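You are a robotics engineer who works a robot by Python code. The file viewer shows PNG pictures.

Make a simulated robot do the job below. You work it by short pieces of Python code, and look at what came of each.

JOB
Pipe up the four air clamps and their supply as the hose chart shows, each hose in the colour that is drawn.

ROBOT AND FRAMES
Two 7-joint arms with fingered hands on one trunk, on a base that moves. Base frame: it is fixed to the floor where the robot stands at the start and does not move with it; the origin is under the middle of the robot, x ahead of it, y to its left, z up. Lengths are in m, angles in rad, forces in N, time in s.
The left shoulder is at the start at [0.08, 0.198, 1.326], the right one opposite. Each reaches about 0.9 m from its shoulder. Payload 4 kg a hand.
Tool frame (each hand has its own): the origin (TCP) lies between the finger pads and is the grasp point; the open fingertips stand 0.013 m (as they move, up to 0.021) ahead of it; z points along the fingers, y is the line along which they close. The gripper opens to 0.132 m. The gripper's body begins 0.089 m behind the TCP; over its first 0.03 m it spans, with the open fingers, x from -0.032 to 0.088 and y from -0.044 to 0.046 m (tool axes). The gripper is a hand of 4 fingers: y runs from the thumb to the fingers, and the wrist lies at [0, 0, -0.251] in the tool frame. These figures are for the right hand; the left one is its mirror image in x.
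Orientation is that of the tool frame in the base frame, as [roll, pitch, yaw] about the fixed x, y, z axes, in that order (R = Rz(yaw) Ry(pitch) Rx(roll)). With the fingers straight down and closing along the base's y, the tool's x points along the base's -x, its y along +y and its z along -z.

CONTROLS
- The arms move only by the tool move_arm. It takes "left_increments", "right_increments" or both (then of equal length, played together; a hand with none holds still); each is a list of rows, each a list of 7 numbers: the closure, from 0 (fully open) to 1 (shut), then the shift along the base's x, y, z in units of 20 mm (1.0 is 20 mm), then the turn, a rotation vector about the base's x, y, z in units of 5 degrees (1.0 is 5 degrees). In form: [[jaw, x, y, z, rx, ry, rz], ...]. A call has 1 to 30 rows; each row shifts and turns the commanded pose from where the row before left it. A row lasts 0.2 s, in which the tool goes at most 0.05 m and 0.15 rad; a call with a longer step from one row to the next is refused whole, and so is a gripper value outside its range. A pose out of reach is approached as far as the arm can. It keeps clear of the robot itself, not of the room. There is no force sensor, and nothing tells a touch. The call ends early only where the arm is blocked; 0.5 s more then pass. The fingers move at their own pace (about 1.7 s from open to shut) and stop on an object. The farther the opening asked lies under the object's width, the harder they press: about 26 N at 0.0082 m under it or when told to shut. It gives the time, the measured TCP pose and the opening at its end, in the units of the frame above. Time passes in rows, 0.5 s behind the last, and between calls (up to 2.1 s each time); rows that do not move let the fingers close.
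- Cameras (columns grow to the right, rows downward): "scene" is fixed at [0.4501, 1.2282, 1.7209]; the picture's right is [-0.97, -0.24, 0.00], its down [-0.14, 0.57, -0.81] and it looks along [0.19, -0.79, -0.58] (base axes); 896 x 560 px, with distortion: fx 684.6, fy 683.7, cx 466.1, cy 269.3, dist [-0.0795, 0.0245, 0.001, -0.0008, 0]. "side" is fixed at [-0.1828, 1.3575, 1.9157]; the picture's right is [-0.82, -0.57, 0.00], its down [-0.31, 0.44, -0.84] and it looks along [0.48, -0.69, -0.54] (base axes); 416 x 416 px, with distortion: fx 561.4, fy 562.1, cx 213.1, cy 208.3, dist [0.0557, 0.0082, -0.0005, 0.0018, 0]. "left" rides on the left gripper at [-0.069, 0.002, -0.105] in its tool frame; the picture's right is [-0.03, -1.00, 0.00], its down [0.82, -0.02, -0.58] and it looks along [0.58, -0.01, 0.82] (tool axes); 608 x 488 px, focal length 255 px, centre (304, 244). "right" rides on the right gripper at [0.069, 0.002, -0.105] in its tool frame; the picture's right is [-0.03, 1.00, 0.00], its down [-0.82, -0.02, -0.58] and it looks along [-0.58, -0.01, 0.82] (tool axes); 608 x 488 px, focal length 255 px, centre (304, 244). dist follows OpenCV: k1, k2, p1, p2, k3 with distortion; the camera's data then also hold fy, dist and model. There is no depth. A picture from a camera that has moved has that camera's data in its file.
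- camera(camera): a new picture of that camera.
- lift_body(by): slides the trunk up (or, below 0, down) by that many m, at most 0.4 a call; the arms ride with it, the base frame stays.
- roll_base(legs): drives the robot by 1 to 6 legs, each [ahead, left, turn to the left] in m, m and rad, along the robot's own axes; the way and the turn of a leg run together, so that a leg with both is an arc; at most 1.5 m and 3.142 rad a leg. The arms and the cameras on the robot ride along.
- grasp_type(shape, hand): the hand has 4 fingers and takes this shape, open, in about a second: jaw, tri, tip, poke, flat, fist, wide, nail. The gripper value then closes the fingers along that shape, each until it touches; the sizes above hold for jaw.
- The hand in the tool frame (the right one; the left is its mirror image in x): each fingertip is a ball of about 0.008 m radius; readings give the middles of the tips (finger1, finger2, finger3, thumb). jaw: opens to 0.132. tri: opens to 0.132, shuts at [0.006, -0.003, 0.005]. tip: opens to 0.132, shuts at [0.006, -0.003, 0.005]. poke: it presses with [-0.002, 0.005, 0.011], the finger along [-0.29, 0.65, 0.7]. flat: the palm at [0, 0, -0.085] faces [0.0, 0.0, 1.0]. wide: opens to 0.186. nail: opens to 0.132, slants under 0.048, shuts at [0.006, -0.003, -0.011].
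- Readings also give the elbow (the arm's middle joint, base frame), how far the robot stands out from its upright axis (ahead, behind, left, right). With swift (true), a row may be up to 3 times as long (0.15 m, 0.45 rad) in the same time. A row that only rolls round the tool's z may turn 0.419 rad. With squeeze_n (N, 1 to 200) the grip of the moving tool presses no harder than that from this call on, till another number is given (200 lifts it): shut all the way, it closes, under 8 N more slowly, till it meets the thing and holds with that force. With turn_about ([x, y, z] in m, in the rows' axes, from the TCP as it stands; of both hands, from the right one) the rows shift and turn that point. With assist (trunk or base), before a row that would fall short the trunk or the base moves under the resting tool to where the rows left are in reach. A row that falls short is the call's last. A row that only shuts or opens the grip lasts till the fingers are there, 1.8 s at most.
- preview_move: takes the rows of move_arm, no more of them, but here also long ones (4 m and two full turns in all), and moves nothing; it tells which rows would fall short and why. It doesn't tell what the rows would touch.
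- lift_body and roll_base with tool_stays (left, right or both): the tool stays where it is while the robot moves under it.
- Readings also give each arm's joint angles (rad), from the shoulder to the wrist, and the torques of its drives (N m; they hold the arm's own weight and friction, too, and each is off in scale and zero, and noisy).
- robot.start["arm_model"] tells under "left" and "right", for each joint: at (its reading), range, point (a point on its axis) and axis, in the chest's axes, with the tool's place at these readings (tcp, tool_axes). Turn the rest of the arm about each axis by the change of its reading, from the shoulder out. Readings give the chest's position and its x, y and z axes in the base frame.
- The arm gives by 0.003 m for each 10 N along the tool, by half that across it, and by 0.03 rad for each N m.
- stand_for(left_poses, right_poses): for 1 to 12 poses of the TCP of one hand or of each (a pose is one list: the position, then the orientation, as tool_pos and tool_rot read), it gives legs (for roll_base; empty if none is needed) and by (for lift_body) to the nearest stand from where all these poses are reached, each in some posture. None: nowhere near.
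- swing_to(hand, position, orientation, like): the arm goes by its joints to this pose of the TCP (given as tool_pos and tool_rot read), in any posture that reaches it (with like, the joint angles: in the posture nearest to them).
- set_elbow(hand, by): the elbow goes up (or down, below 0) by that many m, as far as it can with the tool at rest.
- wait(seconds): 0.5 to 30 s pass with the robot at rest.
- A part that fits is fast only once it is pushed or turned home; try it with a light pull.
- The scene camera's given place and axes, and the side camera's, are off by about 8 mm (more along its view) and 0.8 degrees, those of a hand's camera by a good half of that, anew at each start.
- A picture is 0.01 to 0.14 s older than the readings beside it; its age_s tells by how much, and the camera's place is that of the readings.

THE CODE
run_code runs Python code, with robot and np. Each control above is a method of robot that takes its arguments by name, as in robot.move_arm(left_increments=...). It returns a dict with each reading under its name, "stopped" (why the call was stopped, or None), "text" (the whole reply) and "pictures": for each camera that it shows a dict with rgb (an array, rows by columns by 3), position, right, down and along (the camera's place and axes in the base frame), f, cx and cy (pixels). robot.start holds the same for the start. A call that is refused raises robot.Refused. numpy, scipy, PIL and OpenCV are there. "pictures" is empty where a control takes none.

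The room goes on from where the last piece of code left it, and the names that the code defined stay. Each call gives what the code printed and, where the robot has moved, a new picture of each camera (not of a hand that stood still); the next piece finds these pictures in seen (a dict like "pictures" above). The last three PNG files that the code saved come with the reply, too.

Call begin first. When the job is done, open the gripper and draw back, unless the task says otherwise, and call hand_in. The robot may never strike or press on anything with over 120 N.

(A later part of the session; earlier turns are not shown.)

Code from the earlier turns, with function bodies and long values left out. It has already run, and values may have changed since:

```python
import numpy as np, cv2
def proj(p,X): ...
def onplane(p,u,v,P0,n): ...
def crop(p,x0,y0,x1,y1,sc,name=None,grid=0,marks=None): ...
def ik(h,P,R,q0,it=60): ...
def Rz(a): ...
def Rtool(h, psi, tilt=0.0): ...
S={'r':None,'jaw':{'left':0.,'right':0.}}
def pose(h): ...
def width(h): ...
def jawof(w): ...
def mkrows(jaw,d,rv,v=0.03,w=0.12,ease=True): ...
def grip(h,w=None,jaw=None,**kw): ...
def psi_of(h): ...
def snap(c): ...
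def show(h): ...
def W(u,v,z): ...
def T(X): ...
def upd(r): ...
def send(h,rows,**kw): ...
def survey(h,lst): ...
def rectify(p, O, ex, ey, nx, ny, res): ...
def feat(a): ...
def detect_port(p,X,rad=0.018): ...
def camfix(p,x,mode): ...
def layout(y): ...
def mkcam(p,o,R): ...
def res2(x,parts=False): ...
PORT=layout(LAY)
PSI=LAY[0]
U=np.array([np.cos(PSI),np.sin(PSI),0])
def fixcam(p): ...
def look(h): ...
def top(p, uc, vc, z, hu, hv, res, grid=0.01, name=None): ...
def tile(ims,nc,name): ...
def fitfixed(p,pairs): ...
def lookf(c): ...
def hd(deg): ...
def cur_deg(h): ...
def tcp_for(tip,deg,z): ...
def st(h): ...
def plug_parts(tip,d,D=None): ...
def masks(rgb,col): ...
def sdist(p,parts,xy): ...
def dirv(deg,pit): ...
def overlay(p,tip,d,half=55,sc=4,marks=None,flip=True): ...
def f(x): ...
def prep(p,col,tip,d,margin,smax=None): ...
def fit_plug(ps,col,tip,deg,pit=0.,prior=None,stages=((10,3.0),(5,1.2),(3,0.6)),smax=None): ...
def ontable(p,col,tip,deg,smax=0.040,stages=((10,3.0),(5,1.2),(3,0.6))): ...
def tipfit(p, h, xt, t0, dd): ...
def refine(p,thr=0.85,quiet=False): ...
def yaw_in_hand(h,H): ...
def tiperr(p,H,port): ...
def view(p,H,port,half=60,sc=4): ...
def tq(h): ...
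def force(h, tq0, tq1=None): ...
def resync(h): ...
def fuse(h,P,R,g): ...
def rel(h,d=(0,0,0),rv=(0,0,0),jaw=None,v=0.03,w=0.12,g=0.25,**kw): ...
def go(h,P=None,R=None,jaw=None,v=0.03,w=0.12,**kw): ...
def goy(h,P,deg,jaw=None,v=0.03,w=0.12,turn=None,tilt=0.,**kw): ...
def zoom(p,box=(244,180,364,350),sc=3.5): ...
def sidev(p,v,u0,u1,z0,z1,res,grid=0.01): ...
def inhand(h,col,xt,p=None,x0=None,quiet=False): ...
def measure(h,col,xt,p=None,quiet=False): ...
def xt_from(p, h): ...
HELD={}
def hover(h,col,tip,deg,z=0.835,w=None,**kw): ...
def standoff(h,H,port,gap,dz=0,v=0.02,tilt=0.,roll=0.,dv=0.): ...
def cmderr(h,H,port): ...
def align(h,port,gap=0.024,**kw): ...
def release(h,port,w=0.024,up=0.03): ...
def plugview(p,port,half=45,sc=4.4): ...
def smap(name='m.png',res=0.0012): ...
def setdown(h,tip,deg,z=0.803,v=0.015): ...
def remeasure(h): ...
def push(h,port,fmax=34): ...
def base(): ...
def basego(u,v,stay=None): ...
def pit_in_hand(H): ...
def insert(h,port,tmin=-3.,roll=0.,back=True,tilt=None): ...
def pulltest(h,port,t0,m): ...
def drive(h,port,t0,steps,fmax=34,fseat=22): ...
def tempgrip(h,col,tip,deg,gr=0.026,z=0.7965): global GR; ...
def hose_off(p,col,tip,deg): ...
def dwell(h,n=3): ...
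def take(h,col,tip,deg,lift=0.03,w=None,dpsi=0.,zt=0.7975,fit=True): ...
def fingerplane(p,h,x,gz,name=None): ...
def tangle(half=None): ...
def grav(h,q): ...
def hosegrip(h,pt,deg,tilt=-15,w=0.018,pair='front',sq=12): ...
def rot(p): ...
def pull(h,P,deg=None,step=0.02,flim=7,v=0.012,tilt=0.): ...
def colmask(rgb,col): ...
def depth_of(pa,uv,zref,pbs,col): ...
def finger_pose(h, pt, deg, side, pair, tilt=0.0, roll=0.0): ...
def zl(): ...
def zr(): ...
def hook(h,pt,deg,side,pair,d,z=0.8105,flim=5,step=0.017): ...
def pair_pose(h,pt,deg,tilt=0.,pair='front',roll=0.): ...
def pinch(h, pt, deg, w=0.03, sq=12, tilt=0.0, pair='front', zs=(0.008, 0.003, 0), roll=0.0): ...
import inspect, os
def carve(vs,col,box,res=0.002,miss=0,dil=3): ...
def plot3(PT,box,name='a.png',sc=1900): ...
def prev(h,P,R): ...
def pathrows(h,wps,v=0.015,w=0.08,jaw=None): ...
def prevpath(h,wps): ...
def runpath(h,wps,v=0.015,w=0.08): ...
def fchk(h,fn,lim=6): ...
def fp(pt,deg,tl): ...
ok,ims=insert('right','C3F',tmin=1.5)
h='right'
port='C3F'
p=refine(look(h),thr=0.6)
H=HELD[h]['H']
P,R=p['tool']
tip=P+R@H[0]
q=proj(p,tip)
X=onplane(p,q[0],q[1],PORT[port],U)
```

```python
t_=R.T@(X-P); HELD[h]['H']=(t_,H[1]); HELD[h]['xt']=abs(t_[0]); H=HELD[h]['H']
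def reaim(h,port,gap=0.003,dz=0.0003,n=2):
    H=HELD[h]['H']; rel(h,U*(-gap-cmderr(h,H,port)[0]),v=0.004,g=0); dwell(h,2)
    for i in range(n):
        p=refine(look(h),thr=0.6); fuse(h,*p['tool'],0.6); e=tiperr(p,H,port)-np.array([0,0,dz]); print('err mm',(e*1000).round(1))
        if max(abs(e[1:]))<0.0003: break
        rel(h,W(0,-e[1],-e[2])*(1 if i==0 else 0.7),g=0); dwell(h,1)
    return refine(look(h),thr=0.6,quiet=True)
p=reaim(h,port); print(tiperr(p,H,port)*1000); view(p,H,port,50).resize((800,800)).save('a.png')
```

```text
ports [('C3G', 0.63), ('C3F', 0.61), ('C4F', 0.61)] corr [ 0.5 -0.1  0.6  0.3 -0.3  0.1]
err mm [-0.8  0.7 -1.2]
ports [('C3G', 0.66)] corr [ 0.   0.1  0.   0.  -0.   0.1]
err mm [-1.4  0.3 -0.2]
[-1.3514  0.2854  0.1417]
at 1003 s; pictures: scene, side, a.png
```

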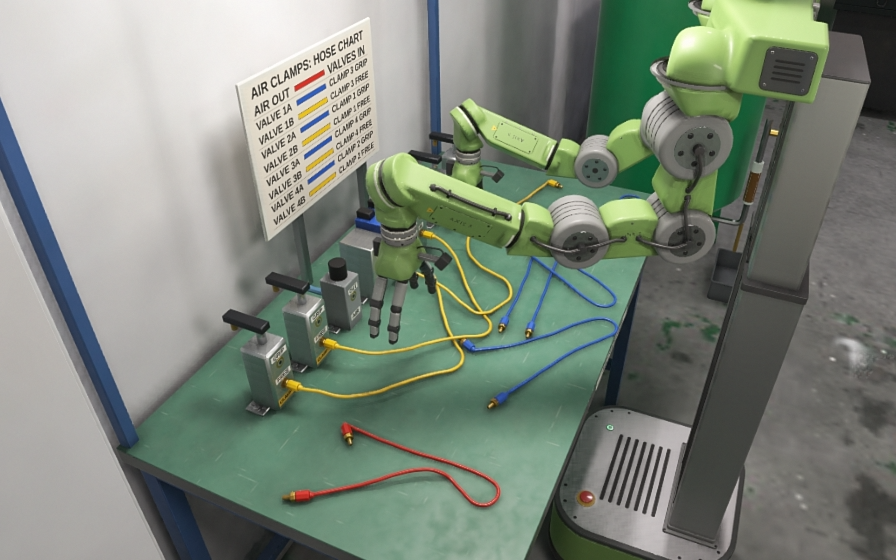

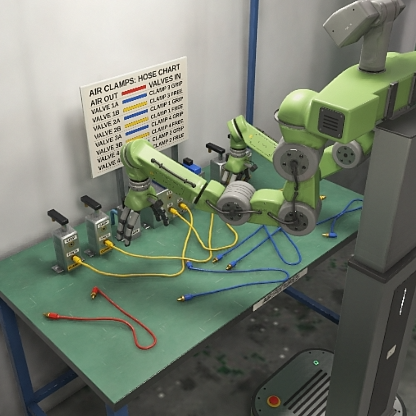

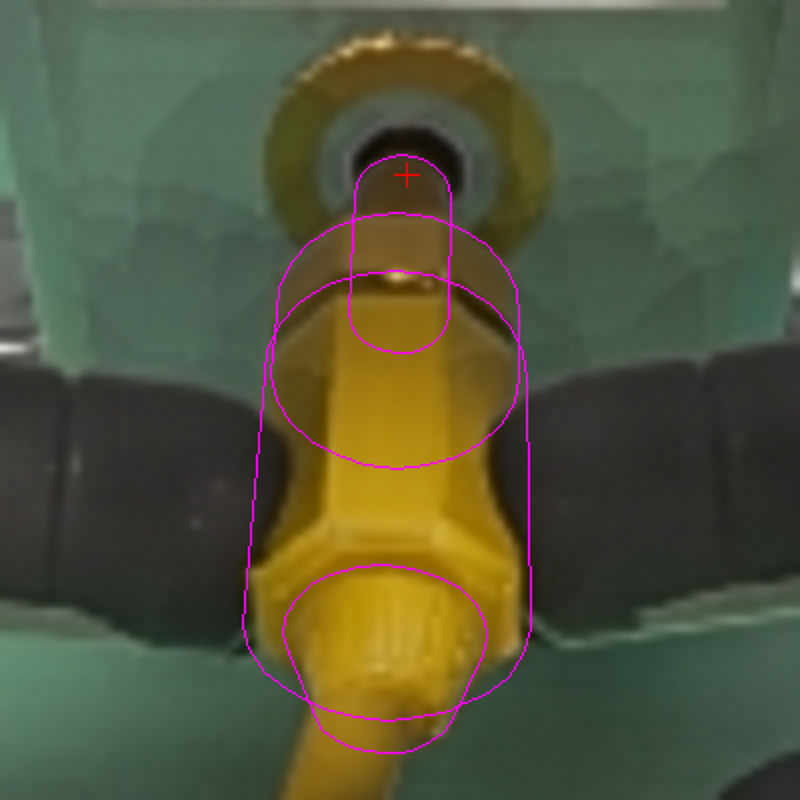

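```python
def finish(h,port,back=True,w=0.024):
    release(h,port,w=w)
    t=T(PORT[port]); go(h,W(0.755,t[1],t[2]+0.035),Rtool(h,PSI,np.radians(10)),v=0.02); return plugview(look(h),port)
rel(h,W(0,-0.0002,0.0006),g=0)
ok,ims=push(h,port); print(ok)
if ok: ims.append(finish(h,port))
tile(ims,3,'a.png')
```

```text
2/1.7:4(0,-1) 5/2.9:6(-0,-2) 8/5.5:7(0,-1) 11/7.5:12(0,-2) 14/8.7:17(1,-3) 16/12.2:12(-0,-1) SNAP 18/13.0:16(0,-2) 20/13.1:20(0,-2)
pull: cmd 8.6 depth 11.8 F [-3.8 -0.   2.2]
True
at 1014 s; pictures: scene, right, side, a.png
```

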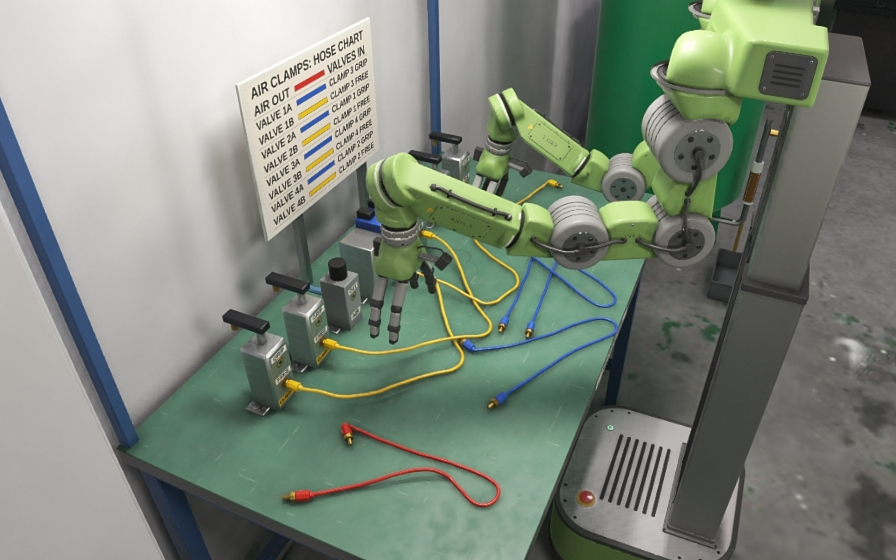

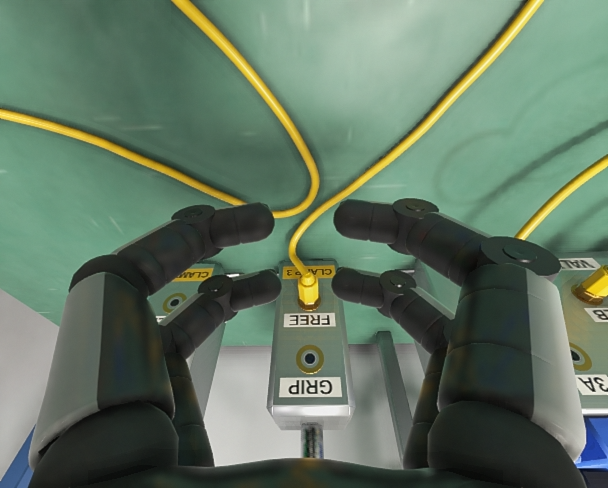

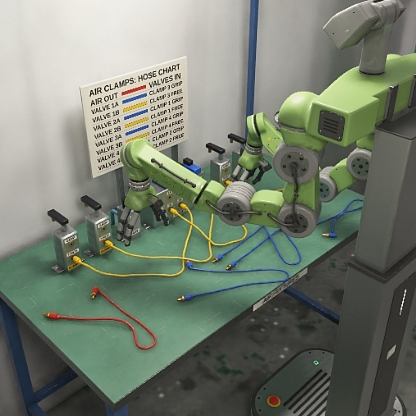

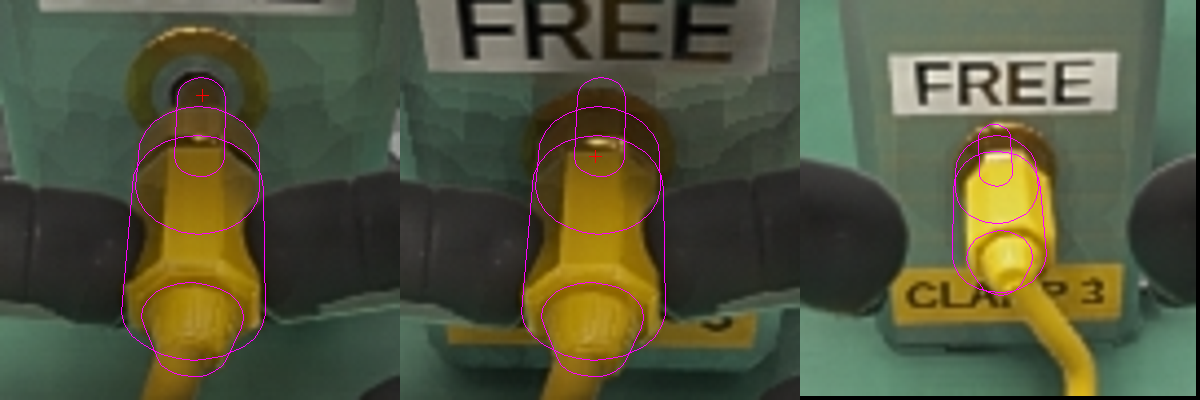

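```python
h='right'; GR=0.036
goy(h,W(0.70,-0.15,0.92),-30)
basego(0.08,0.03)
tip,dg,o=hover(h,'yellow',(0.564,-0.293),-105); st(h); st('left')
H,ims=take(h,'yellow',tip,dg,lift=0.04,w=0.028)
tile([o]+ims,4,'a.png')
```

```text
base [0.086 0.028 0.008] chest z 1.2948
plug [ 0.5658 -0.2926  0.808 ] deg -108.3 e 0.14
right uvz [ 0.5776 -0.2388  0.8329] deg -105.0 zax [-0.0002 -0.0031 -1.    ] w 0.0254 q [0.18, -0.003, 0.555, 1.389, 2.138, 2.524, 2.231]
left uvz [0.5627 0.4262 0.963 ] deg 0.1 zax [ 0.     -0.0016 -1.    ] w 0.132 q [0.459, -0.103, 1.372, 0.745, 1.997, 2.7, -0.042]
plug [ 0.5651 -0.2921  0.808 ] deg -108.0 e 0.12
down: cmd z 0.7955 meas 0.7967 F [-1.8 -1.  -3.4] 
xt 0.0573
tip(tool) [-56.    0.3 -11.6] yaw -1.0 pit 1.2 e 0.16 0.15 
tips y [ 0.0086  0.0128 -0.0126 -0.0092]
at 1030 s; pictures: scene, right, left, side, a.png
```

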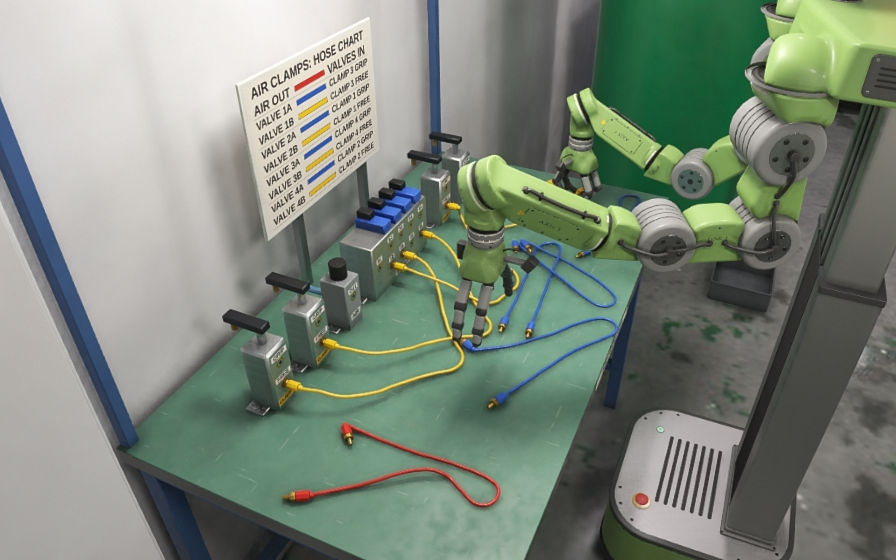

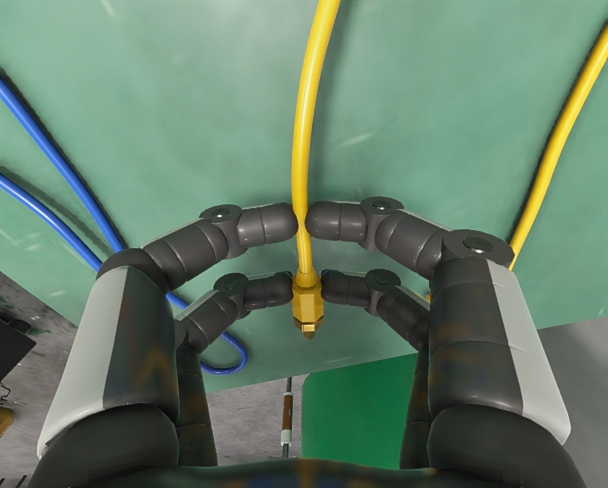

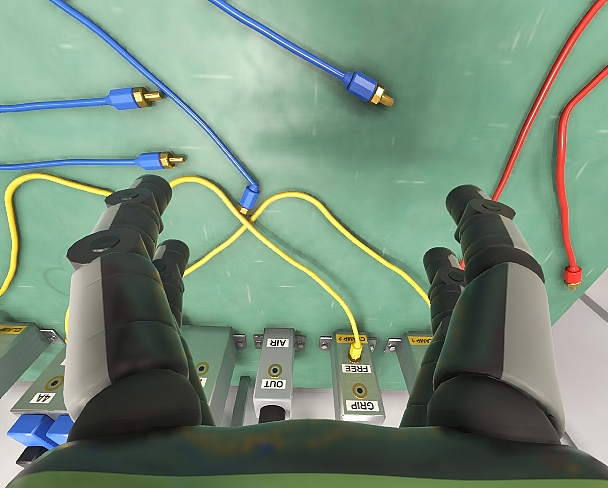

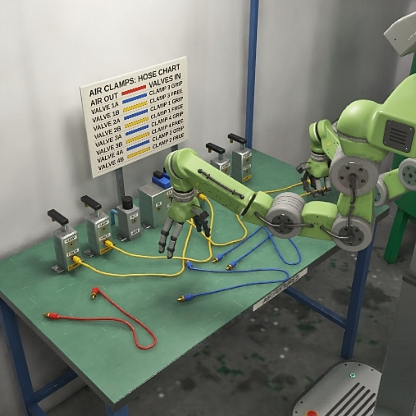

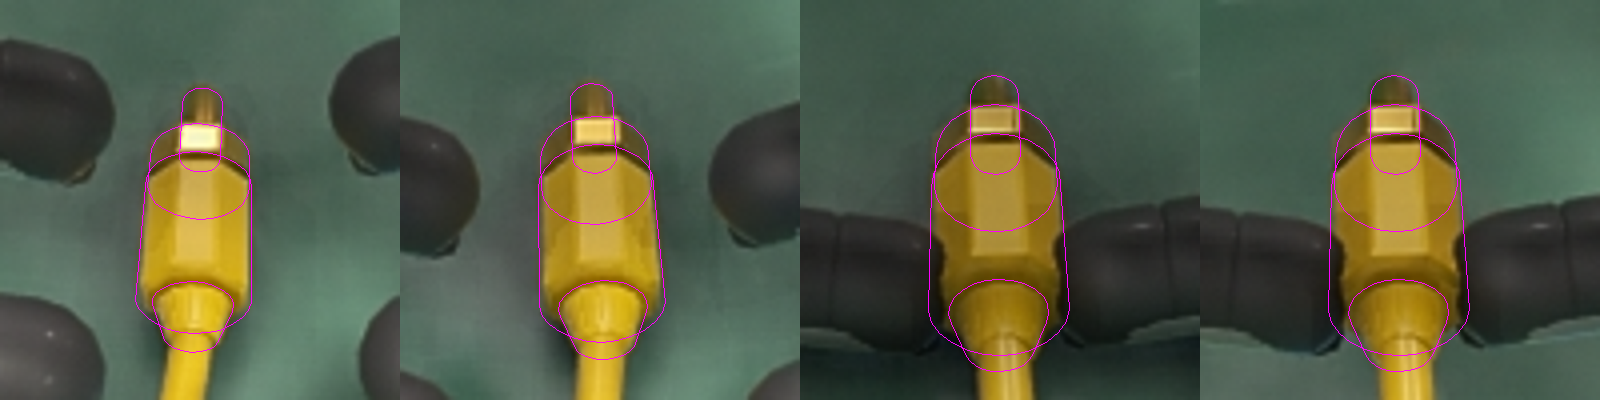

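```python
goy('left',W(0.50,0.66,0.95),20)
h='right'
ok=pull(h,W(0.535,-0.30,0.86),-110,step=0.02,flim=6); ims=[crop(lookf('scene'),400,130,680,330,2.2)]
goy(h,W(0.58,-0.26,0.93),-50,v=0.015,w=0.08); ims.append(crop(lookf('scene'),400,130,680,330,2.2))
goy(h,W(0.62,-0.10,0.95),15,v=0.015,w=0.08); ims.append(crop(lookf('scene'),400,130,680,330,2.2)); st(h)
tile(ims,3,'a.png')
```

```text
forces [1.1 0.4 0.3]
right uvz [ 0.6209 -0.0999  0.9504] deg 15.1 zax [ 0.0018  0.0009 -1.    ] w 0.0063 q [-0.138, -0.052, 1.236, 0.794, 2.082, 2.595, 0.394]
at 1044 s; pictures: scene, right, left, side, a.png
```

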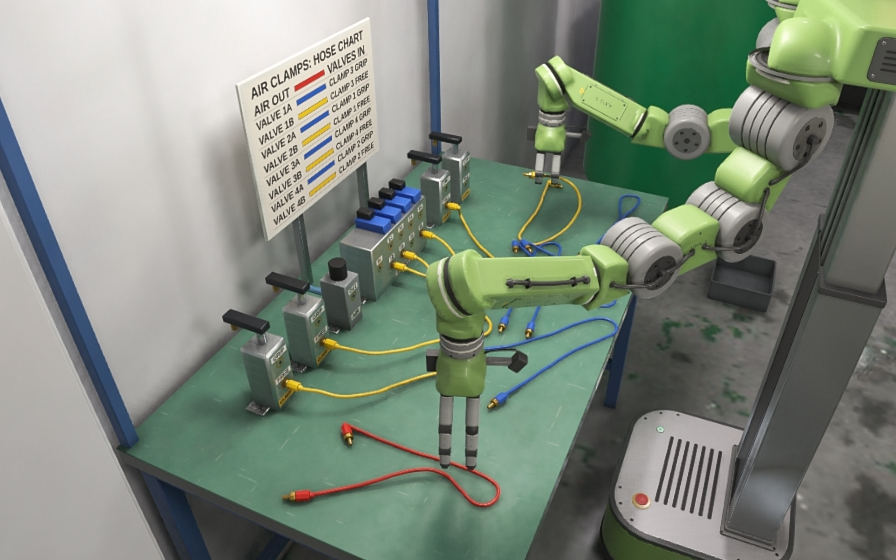

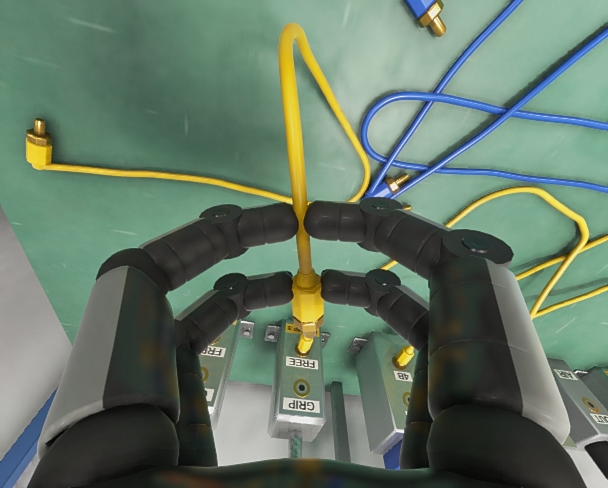

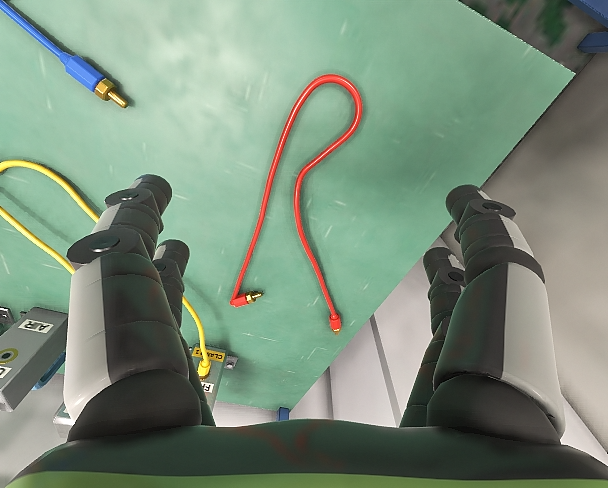

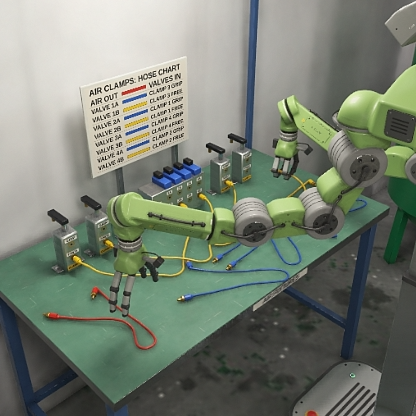

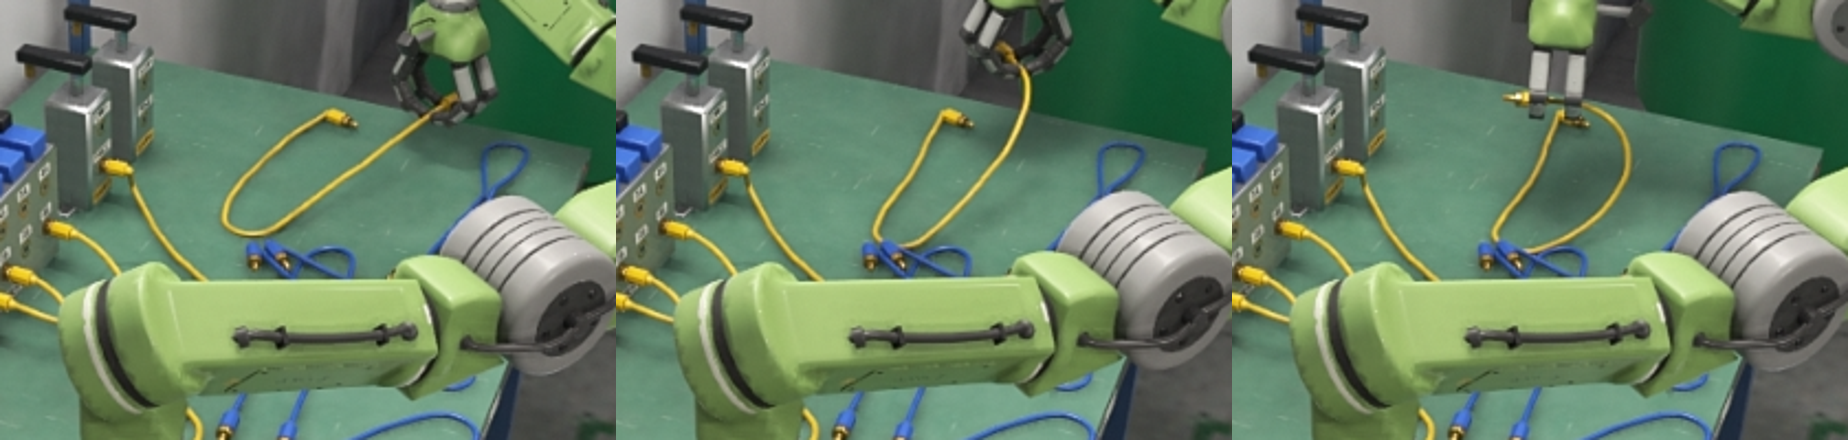

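```python
h='right'
goy(h,W(0.64,-0.08,0.975),15,tilt=8,v=0.015)
basego(0.22,0.19); st(h); ims=[crop(lookf('scene'),380,130,660,330,2.2)]
ok=pull(h,W(0.715,0.139,0.90),0,step=0.025,flim=7); st(h)
o,p=remeasure(h); print(S['fitok']); ims+=[crop(lookf('scene'),380,130,660,330,2.2),o]
tile(ims,3,'a.png')
```

```text
base [0.212 0.19  0.007] chest z 1.3106
right uvz [0.77   0.0827 0.9745] deg 15.1 zax [ 0.1304  0.0409 -0.9906] w 0.0063 q [-0.162, -0.051, 1.196, 0.934, 2.157, 2.527, 0.482]
forces [0.3 0.6 0.8 1. ]
right uvz [0.7158 0.1373 0.9001] deg 0.4 zax [ 0.001  -0.0036 -1.    ] w 0.0063 q [-0.319, -0.084, 1.005, 1.031, 2.121, 2.545, 0.874]
tip(tool) [-56.    0.9 -11.5] yaw 0.0 pit 1.1 e 0.21 0.22 BAD FIT
tips y [ 0.007   0.0128 -0.0126 -0.0092]
False
at 1057 s; pictures: scene, right, left, side, a.png
```

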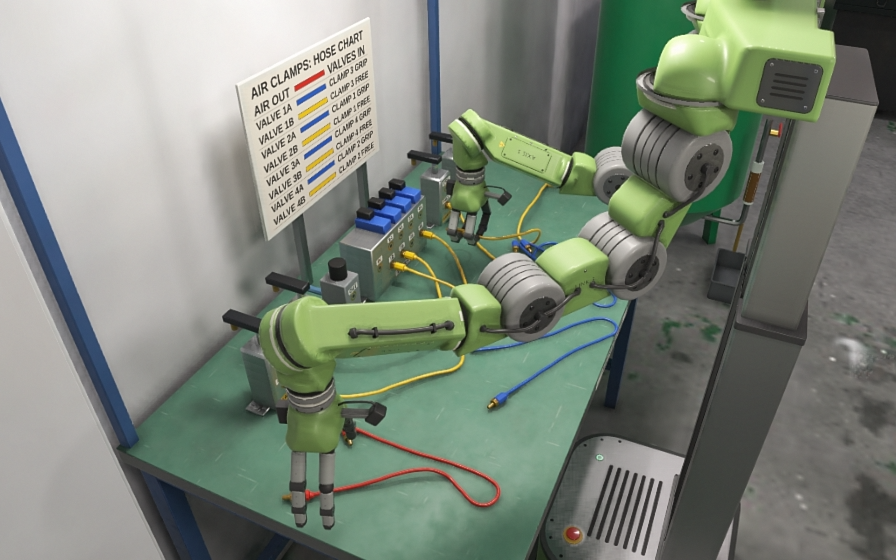

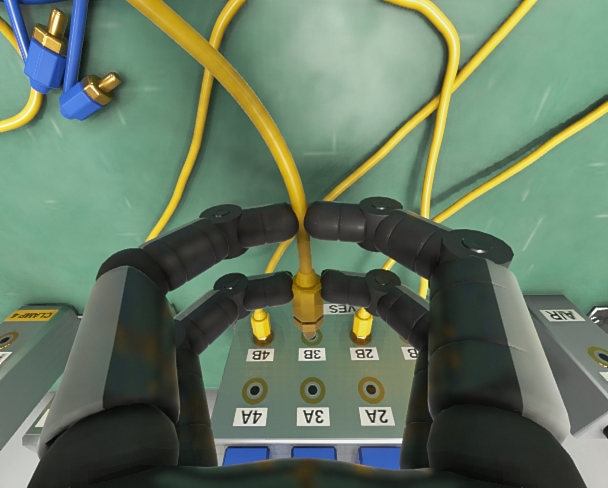

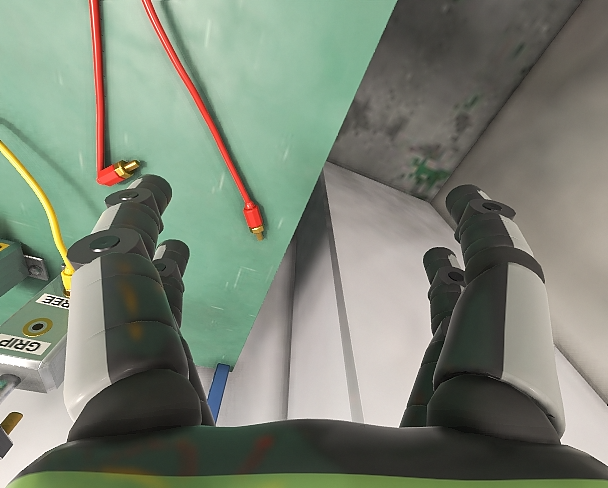

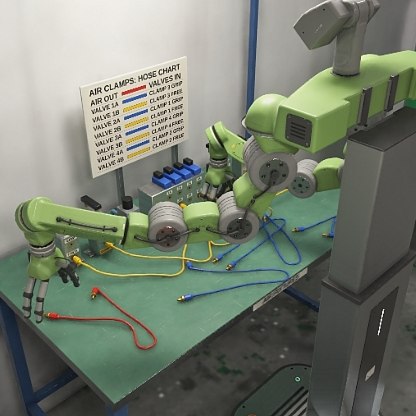

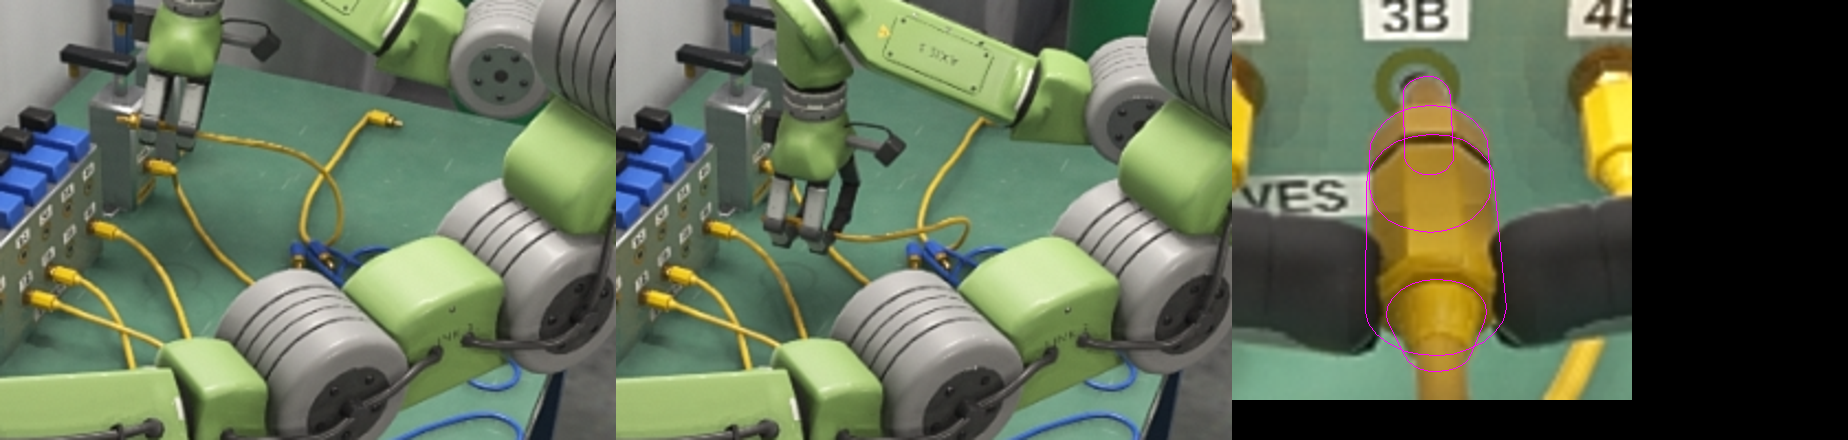

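```python
h='right'
go(h,W(0.725,0.139,0.858),v=0.01)
o,p=remeasure(h); print(S['fitok']); tile([o,rot(p)],2,'a.png')
```

```text
tip(tool) [-56.    1.  -11.5] yaw 0.4 pit 1.0 e 0.19 0.10 
tips y [ 0.007   0.0128 -0.0126 -0.0092]
True
at 1059 s; pictures: scene, right, side, a.png
```

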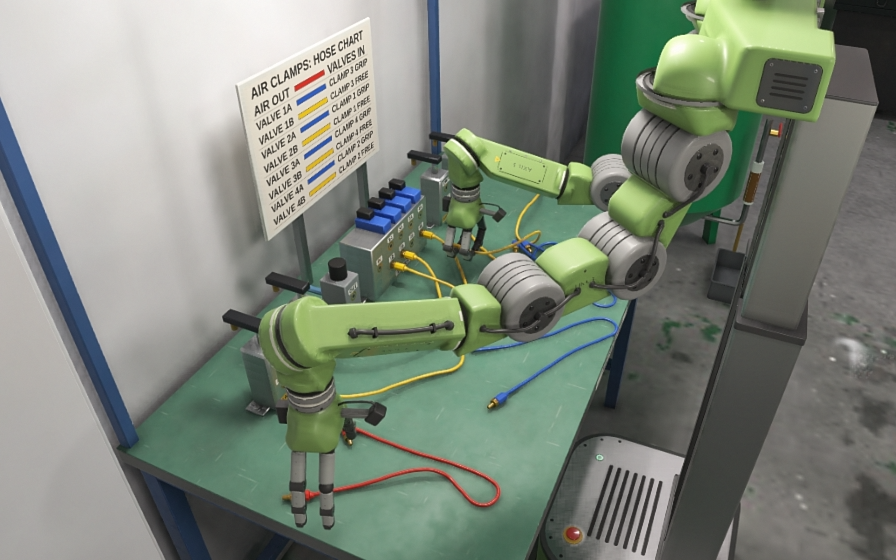

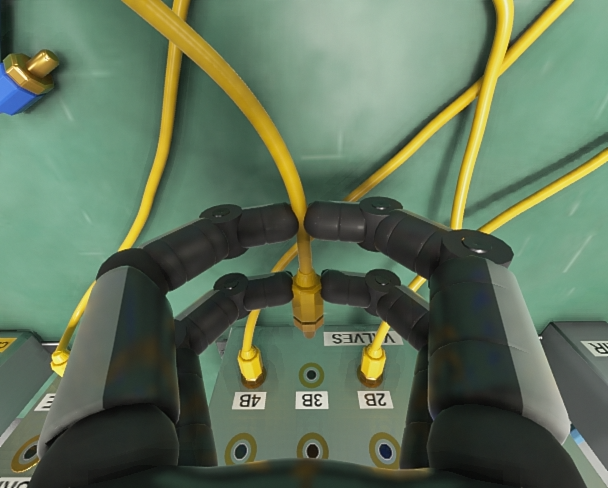

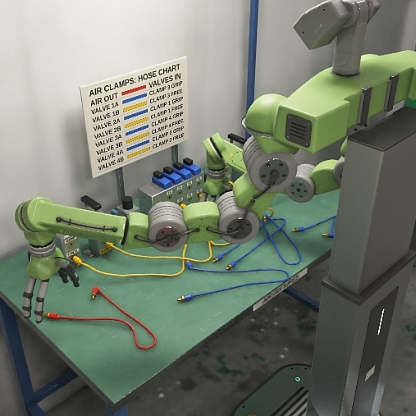

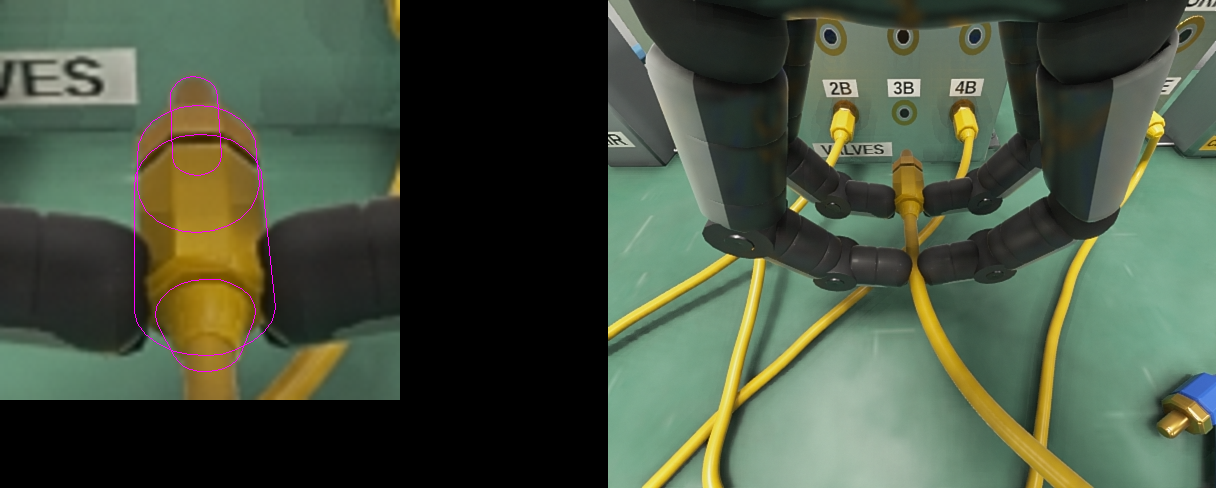

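```python
h='right'; port='3B'; H=HELD[h]['H']
o=align(h,port,tilt=3.); t0=tq(h)
p=reaim(h,port,gap=0.004,dz=0.0005); print(tiperr(p,H,port)*1000, force(h,t0).round(1))
tile([o,view(p,H,port,50),rot(p)],3,'a.png')
```

```text
ports [('3B', 0.96)] corr [-0.2 -0.2 -0.2 -0.   0.2 -0.1]
err mm [-24.4  -1.3  -0.1]
ports [('3B', 0.95)] corr [ 0.   0.4 -0.1  0.1  0.1  0.2]
err mm [-23.8   0.3  -1. ]
ports [('3B', 0.69)] corr [-0.  -0.3  0.  -0.1 -0.  -0.1]
err mm [-3.7 -0.5 -1. ]
ports [('3B', 0.67)] corr [-0.  -0.2  0.1 -0.1 -0.  -0.1]
err mm [-3.6 -0.  -0.7]
[-3.0879  0.4546  1.4132] [0.5 0.5 0.3]
at 1067 s; pictures: scene, right, side, a.png
```

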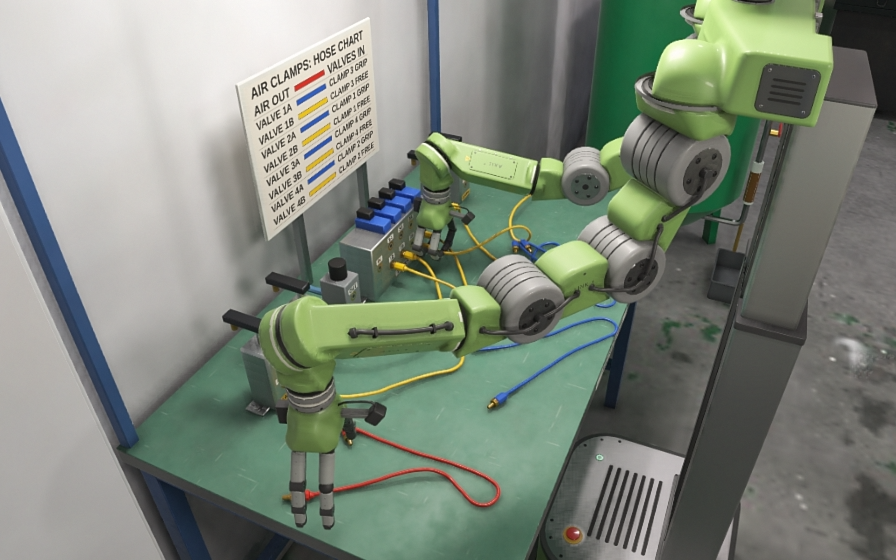

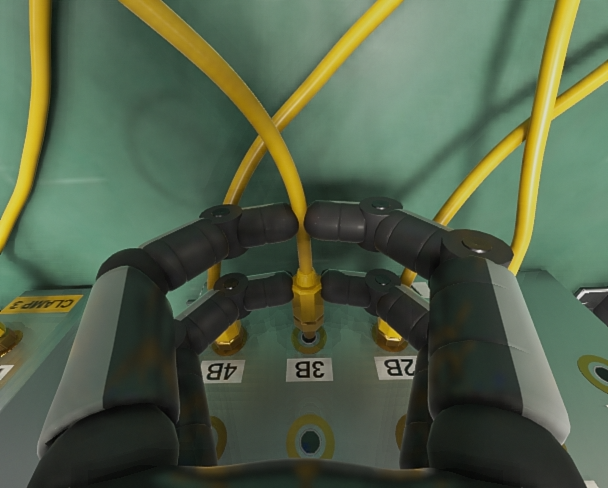

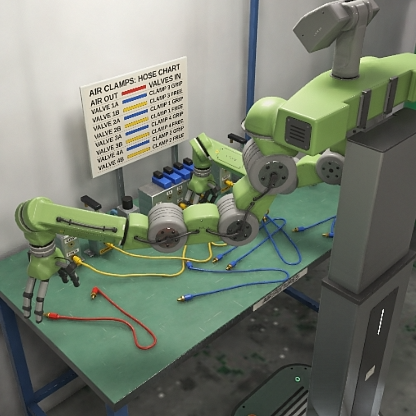

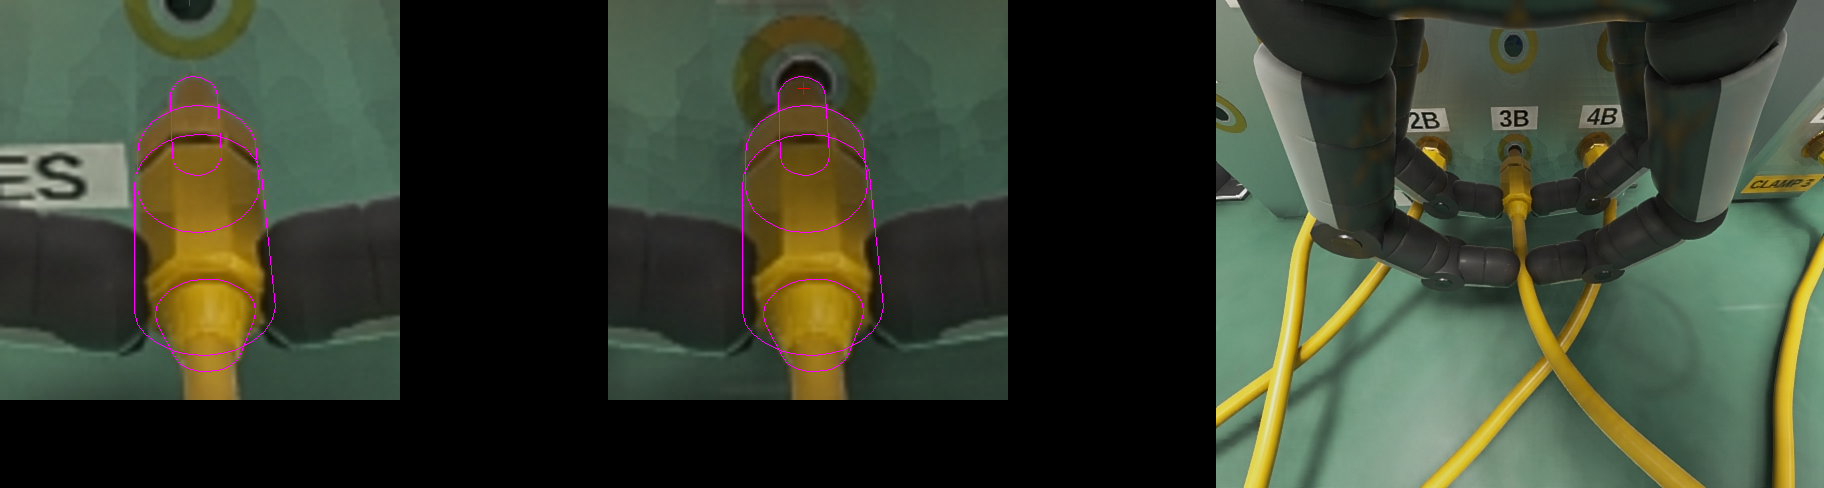

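```python
rel(h,W(0,0,-0.0003),g=0)
ok,ims=push(h,port); print(ok); ims.append(rot(look(h)))
tile(ims,3,'a.png')
```

```text
JAM at the mouth
2/0.7:4(-0,-2) 5/1.0:8(0,-1) 8/1.4:17(2,-2)
NOT SEATED
False
at 1073 s; pictures: scene, right, side, a.png
```

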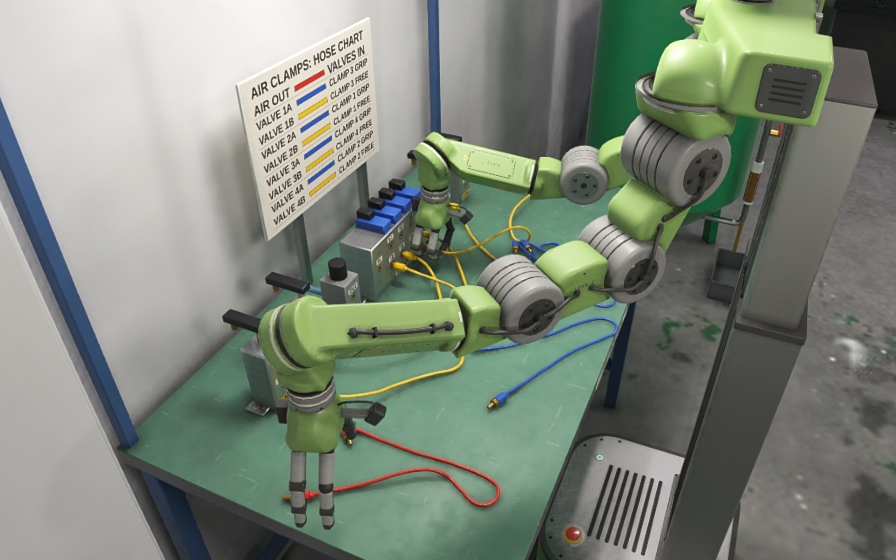

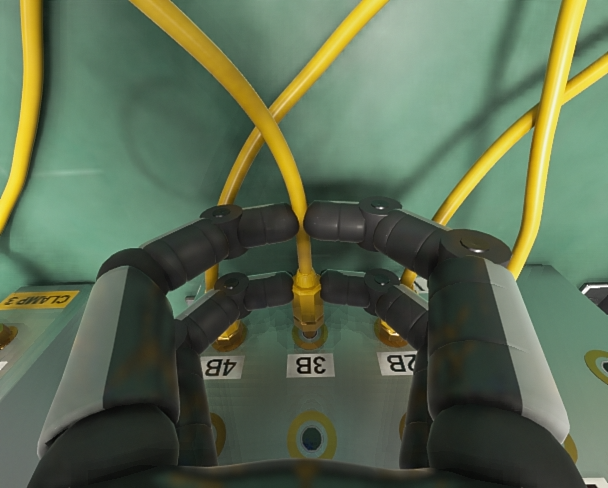

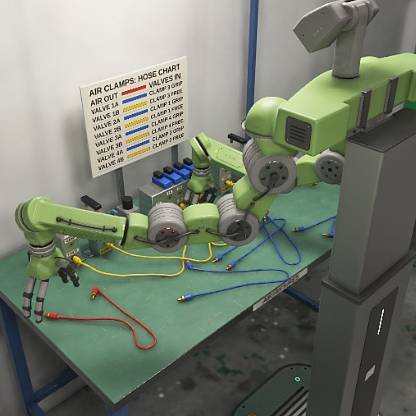

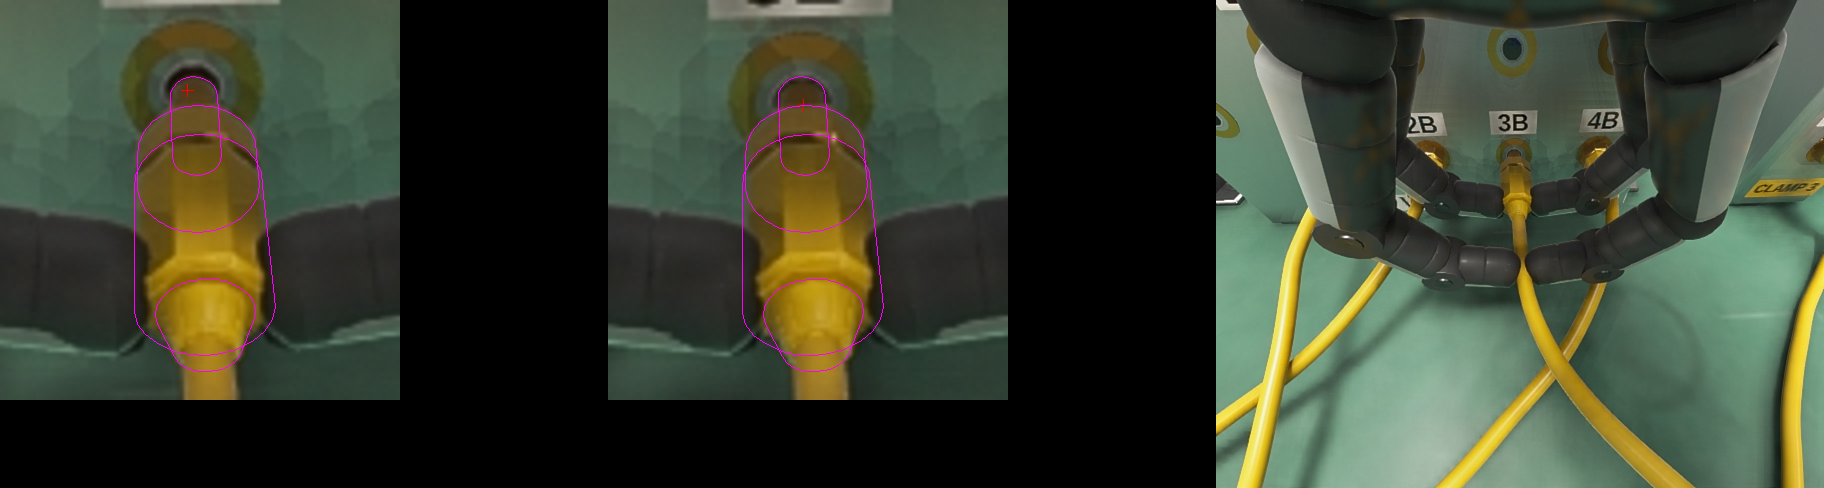

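```python
rel(h,-U*0.010,v=0.005,g=0)
o=align(h,port,gap=0.02,tilt=-2.); t0=tq(h)
p=reaim(h,port,gap=0.003,dz=-0.0001,n=1); dwell(h,2); p=refine(look(h),thr=0.6); print(tiperr(p,H,port)*1000, force(h,t0).round(1))
tile([view(p,H,port,30,8),crop(p,184,240,424,400,3).rotate(180)],2,'a.png')
```

```text
ports [('3B', 0.91)] corr [-0.3 -0.4 -0.3 -0.1  0.2 -0.2]
err mm [-19.8   0.1   1.4]
ports [('3B', 0.94)] corr [ 0.2  0.3  0.3  0.1 -0.2  0.2]
err mm [-19.5   0.4  -1.5]
ports [('3A', 0.6), ('3B', 0.64)] corr [-0.  -0.  -0.1  0.1  0.  -0. ]
err mm [-4.2 -0.2  1.1]
ports [('3B', 0.68)] corr [ 0.1 -0.2  0.3 -0.1 -0.2 -0.1]
[-3.9951  0.4811  0.0514] [ 0.3 -0.   0.3]
at 1079 s; pictures: scene, right, side, a.png
```

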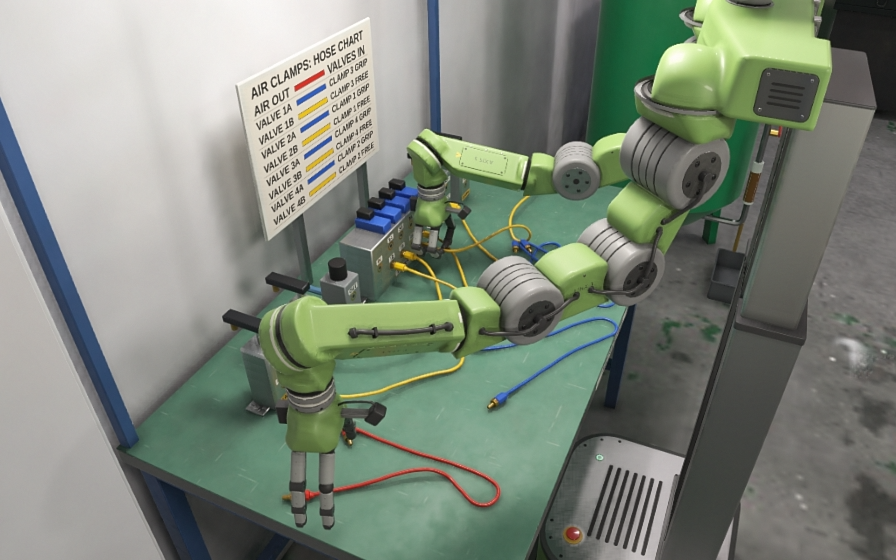

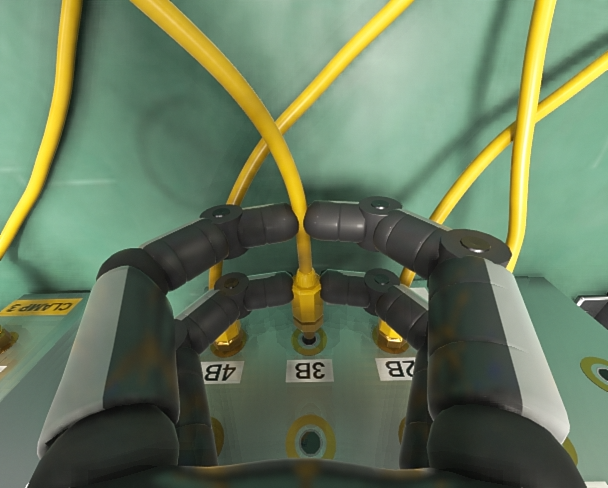

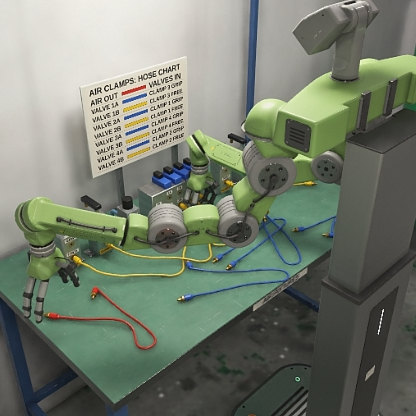

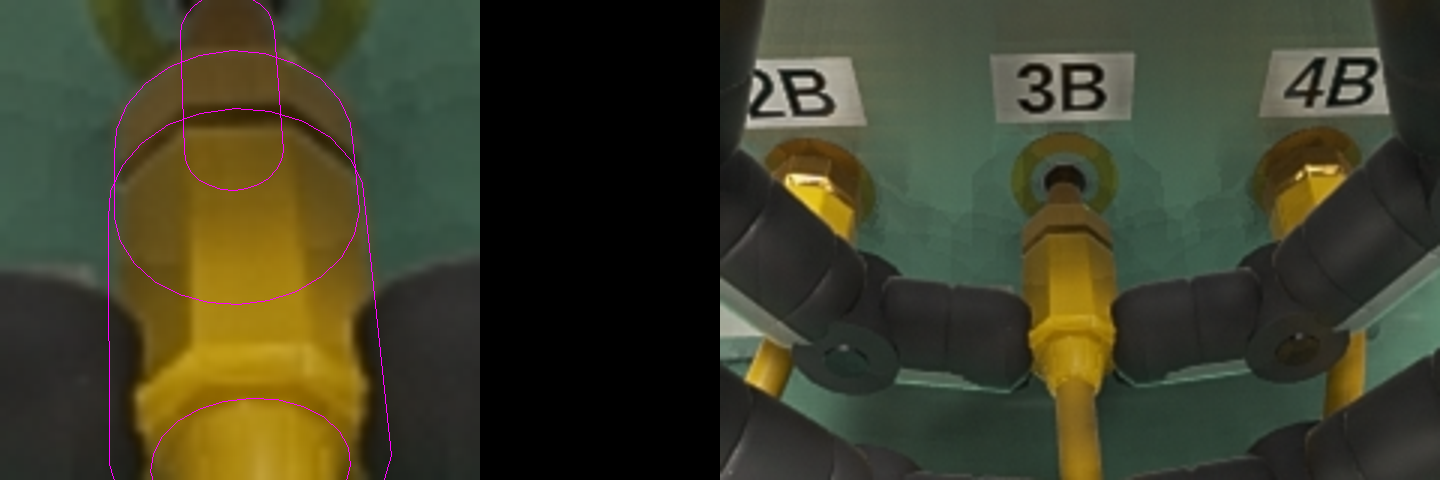

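```python
rel(h,W(0,-0.0002,0.0002),g=0)
ok,ims=push(h,port); print(ok); ims.append(crop(look(h),184,240,424,400,3).rotate(180))
tile(ims,3,'a.png')
```

```text
2/1.4:2(-0,-0) 5/2.1:6(0,-1) 8/3.1:15(0,-6) 11/6.0:14(-1,-5) 14/7.7:19(0,-5) 16/8.5:22(2,-3) 18/8.2:24(2,-4) 20/9.2:28(1,-3) 22/9.6:30(2,-2) 24/12.4:29(1,-2) 26/13.5:32(0,-2)
pull: cmd 9.0 depth 12.2 F [-7.1 -3.5  8. ]
True
at 1089 s; pictures: scene, right, side
```

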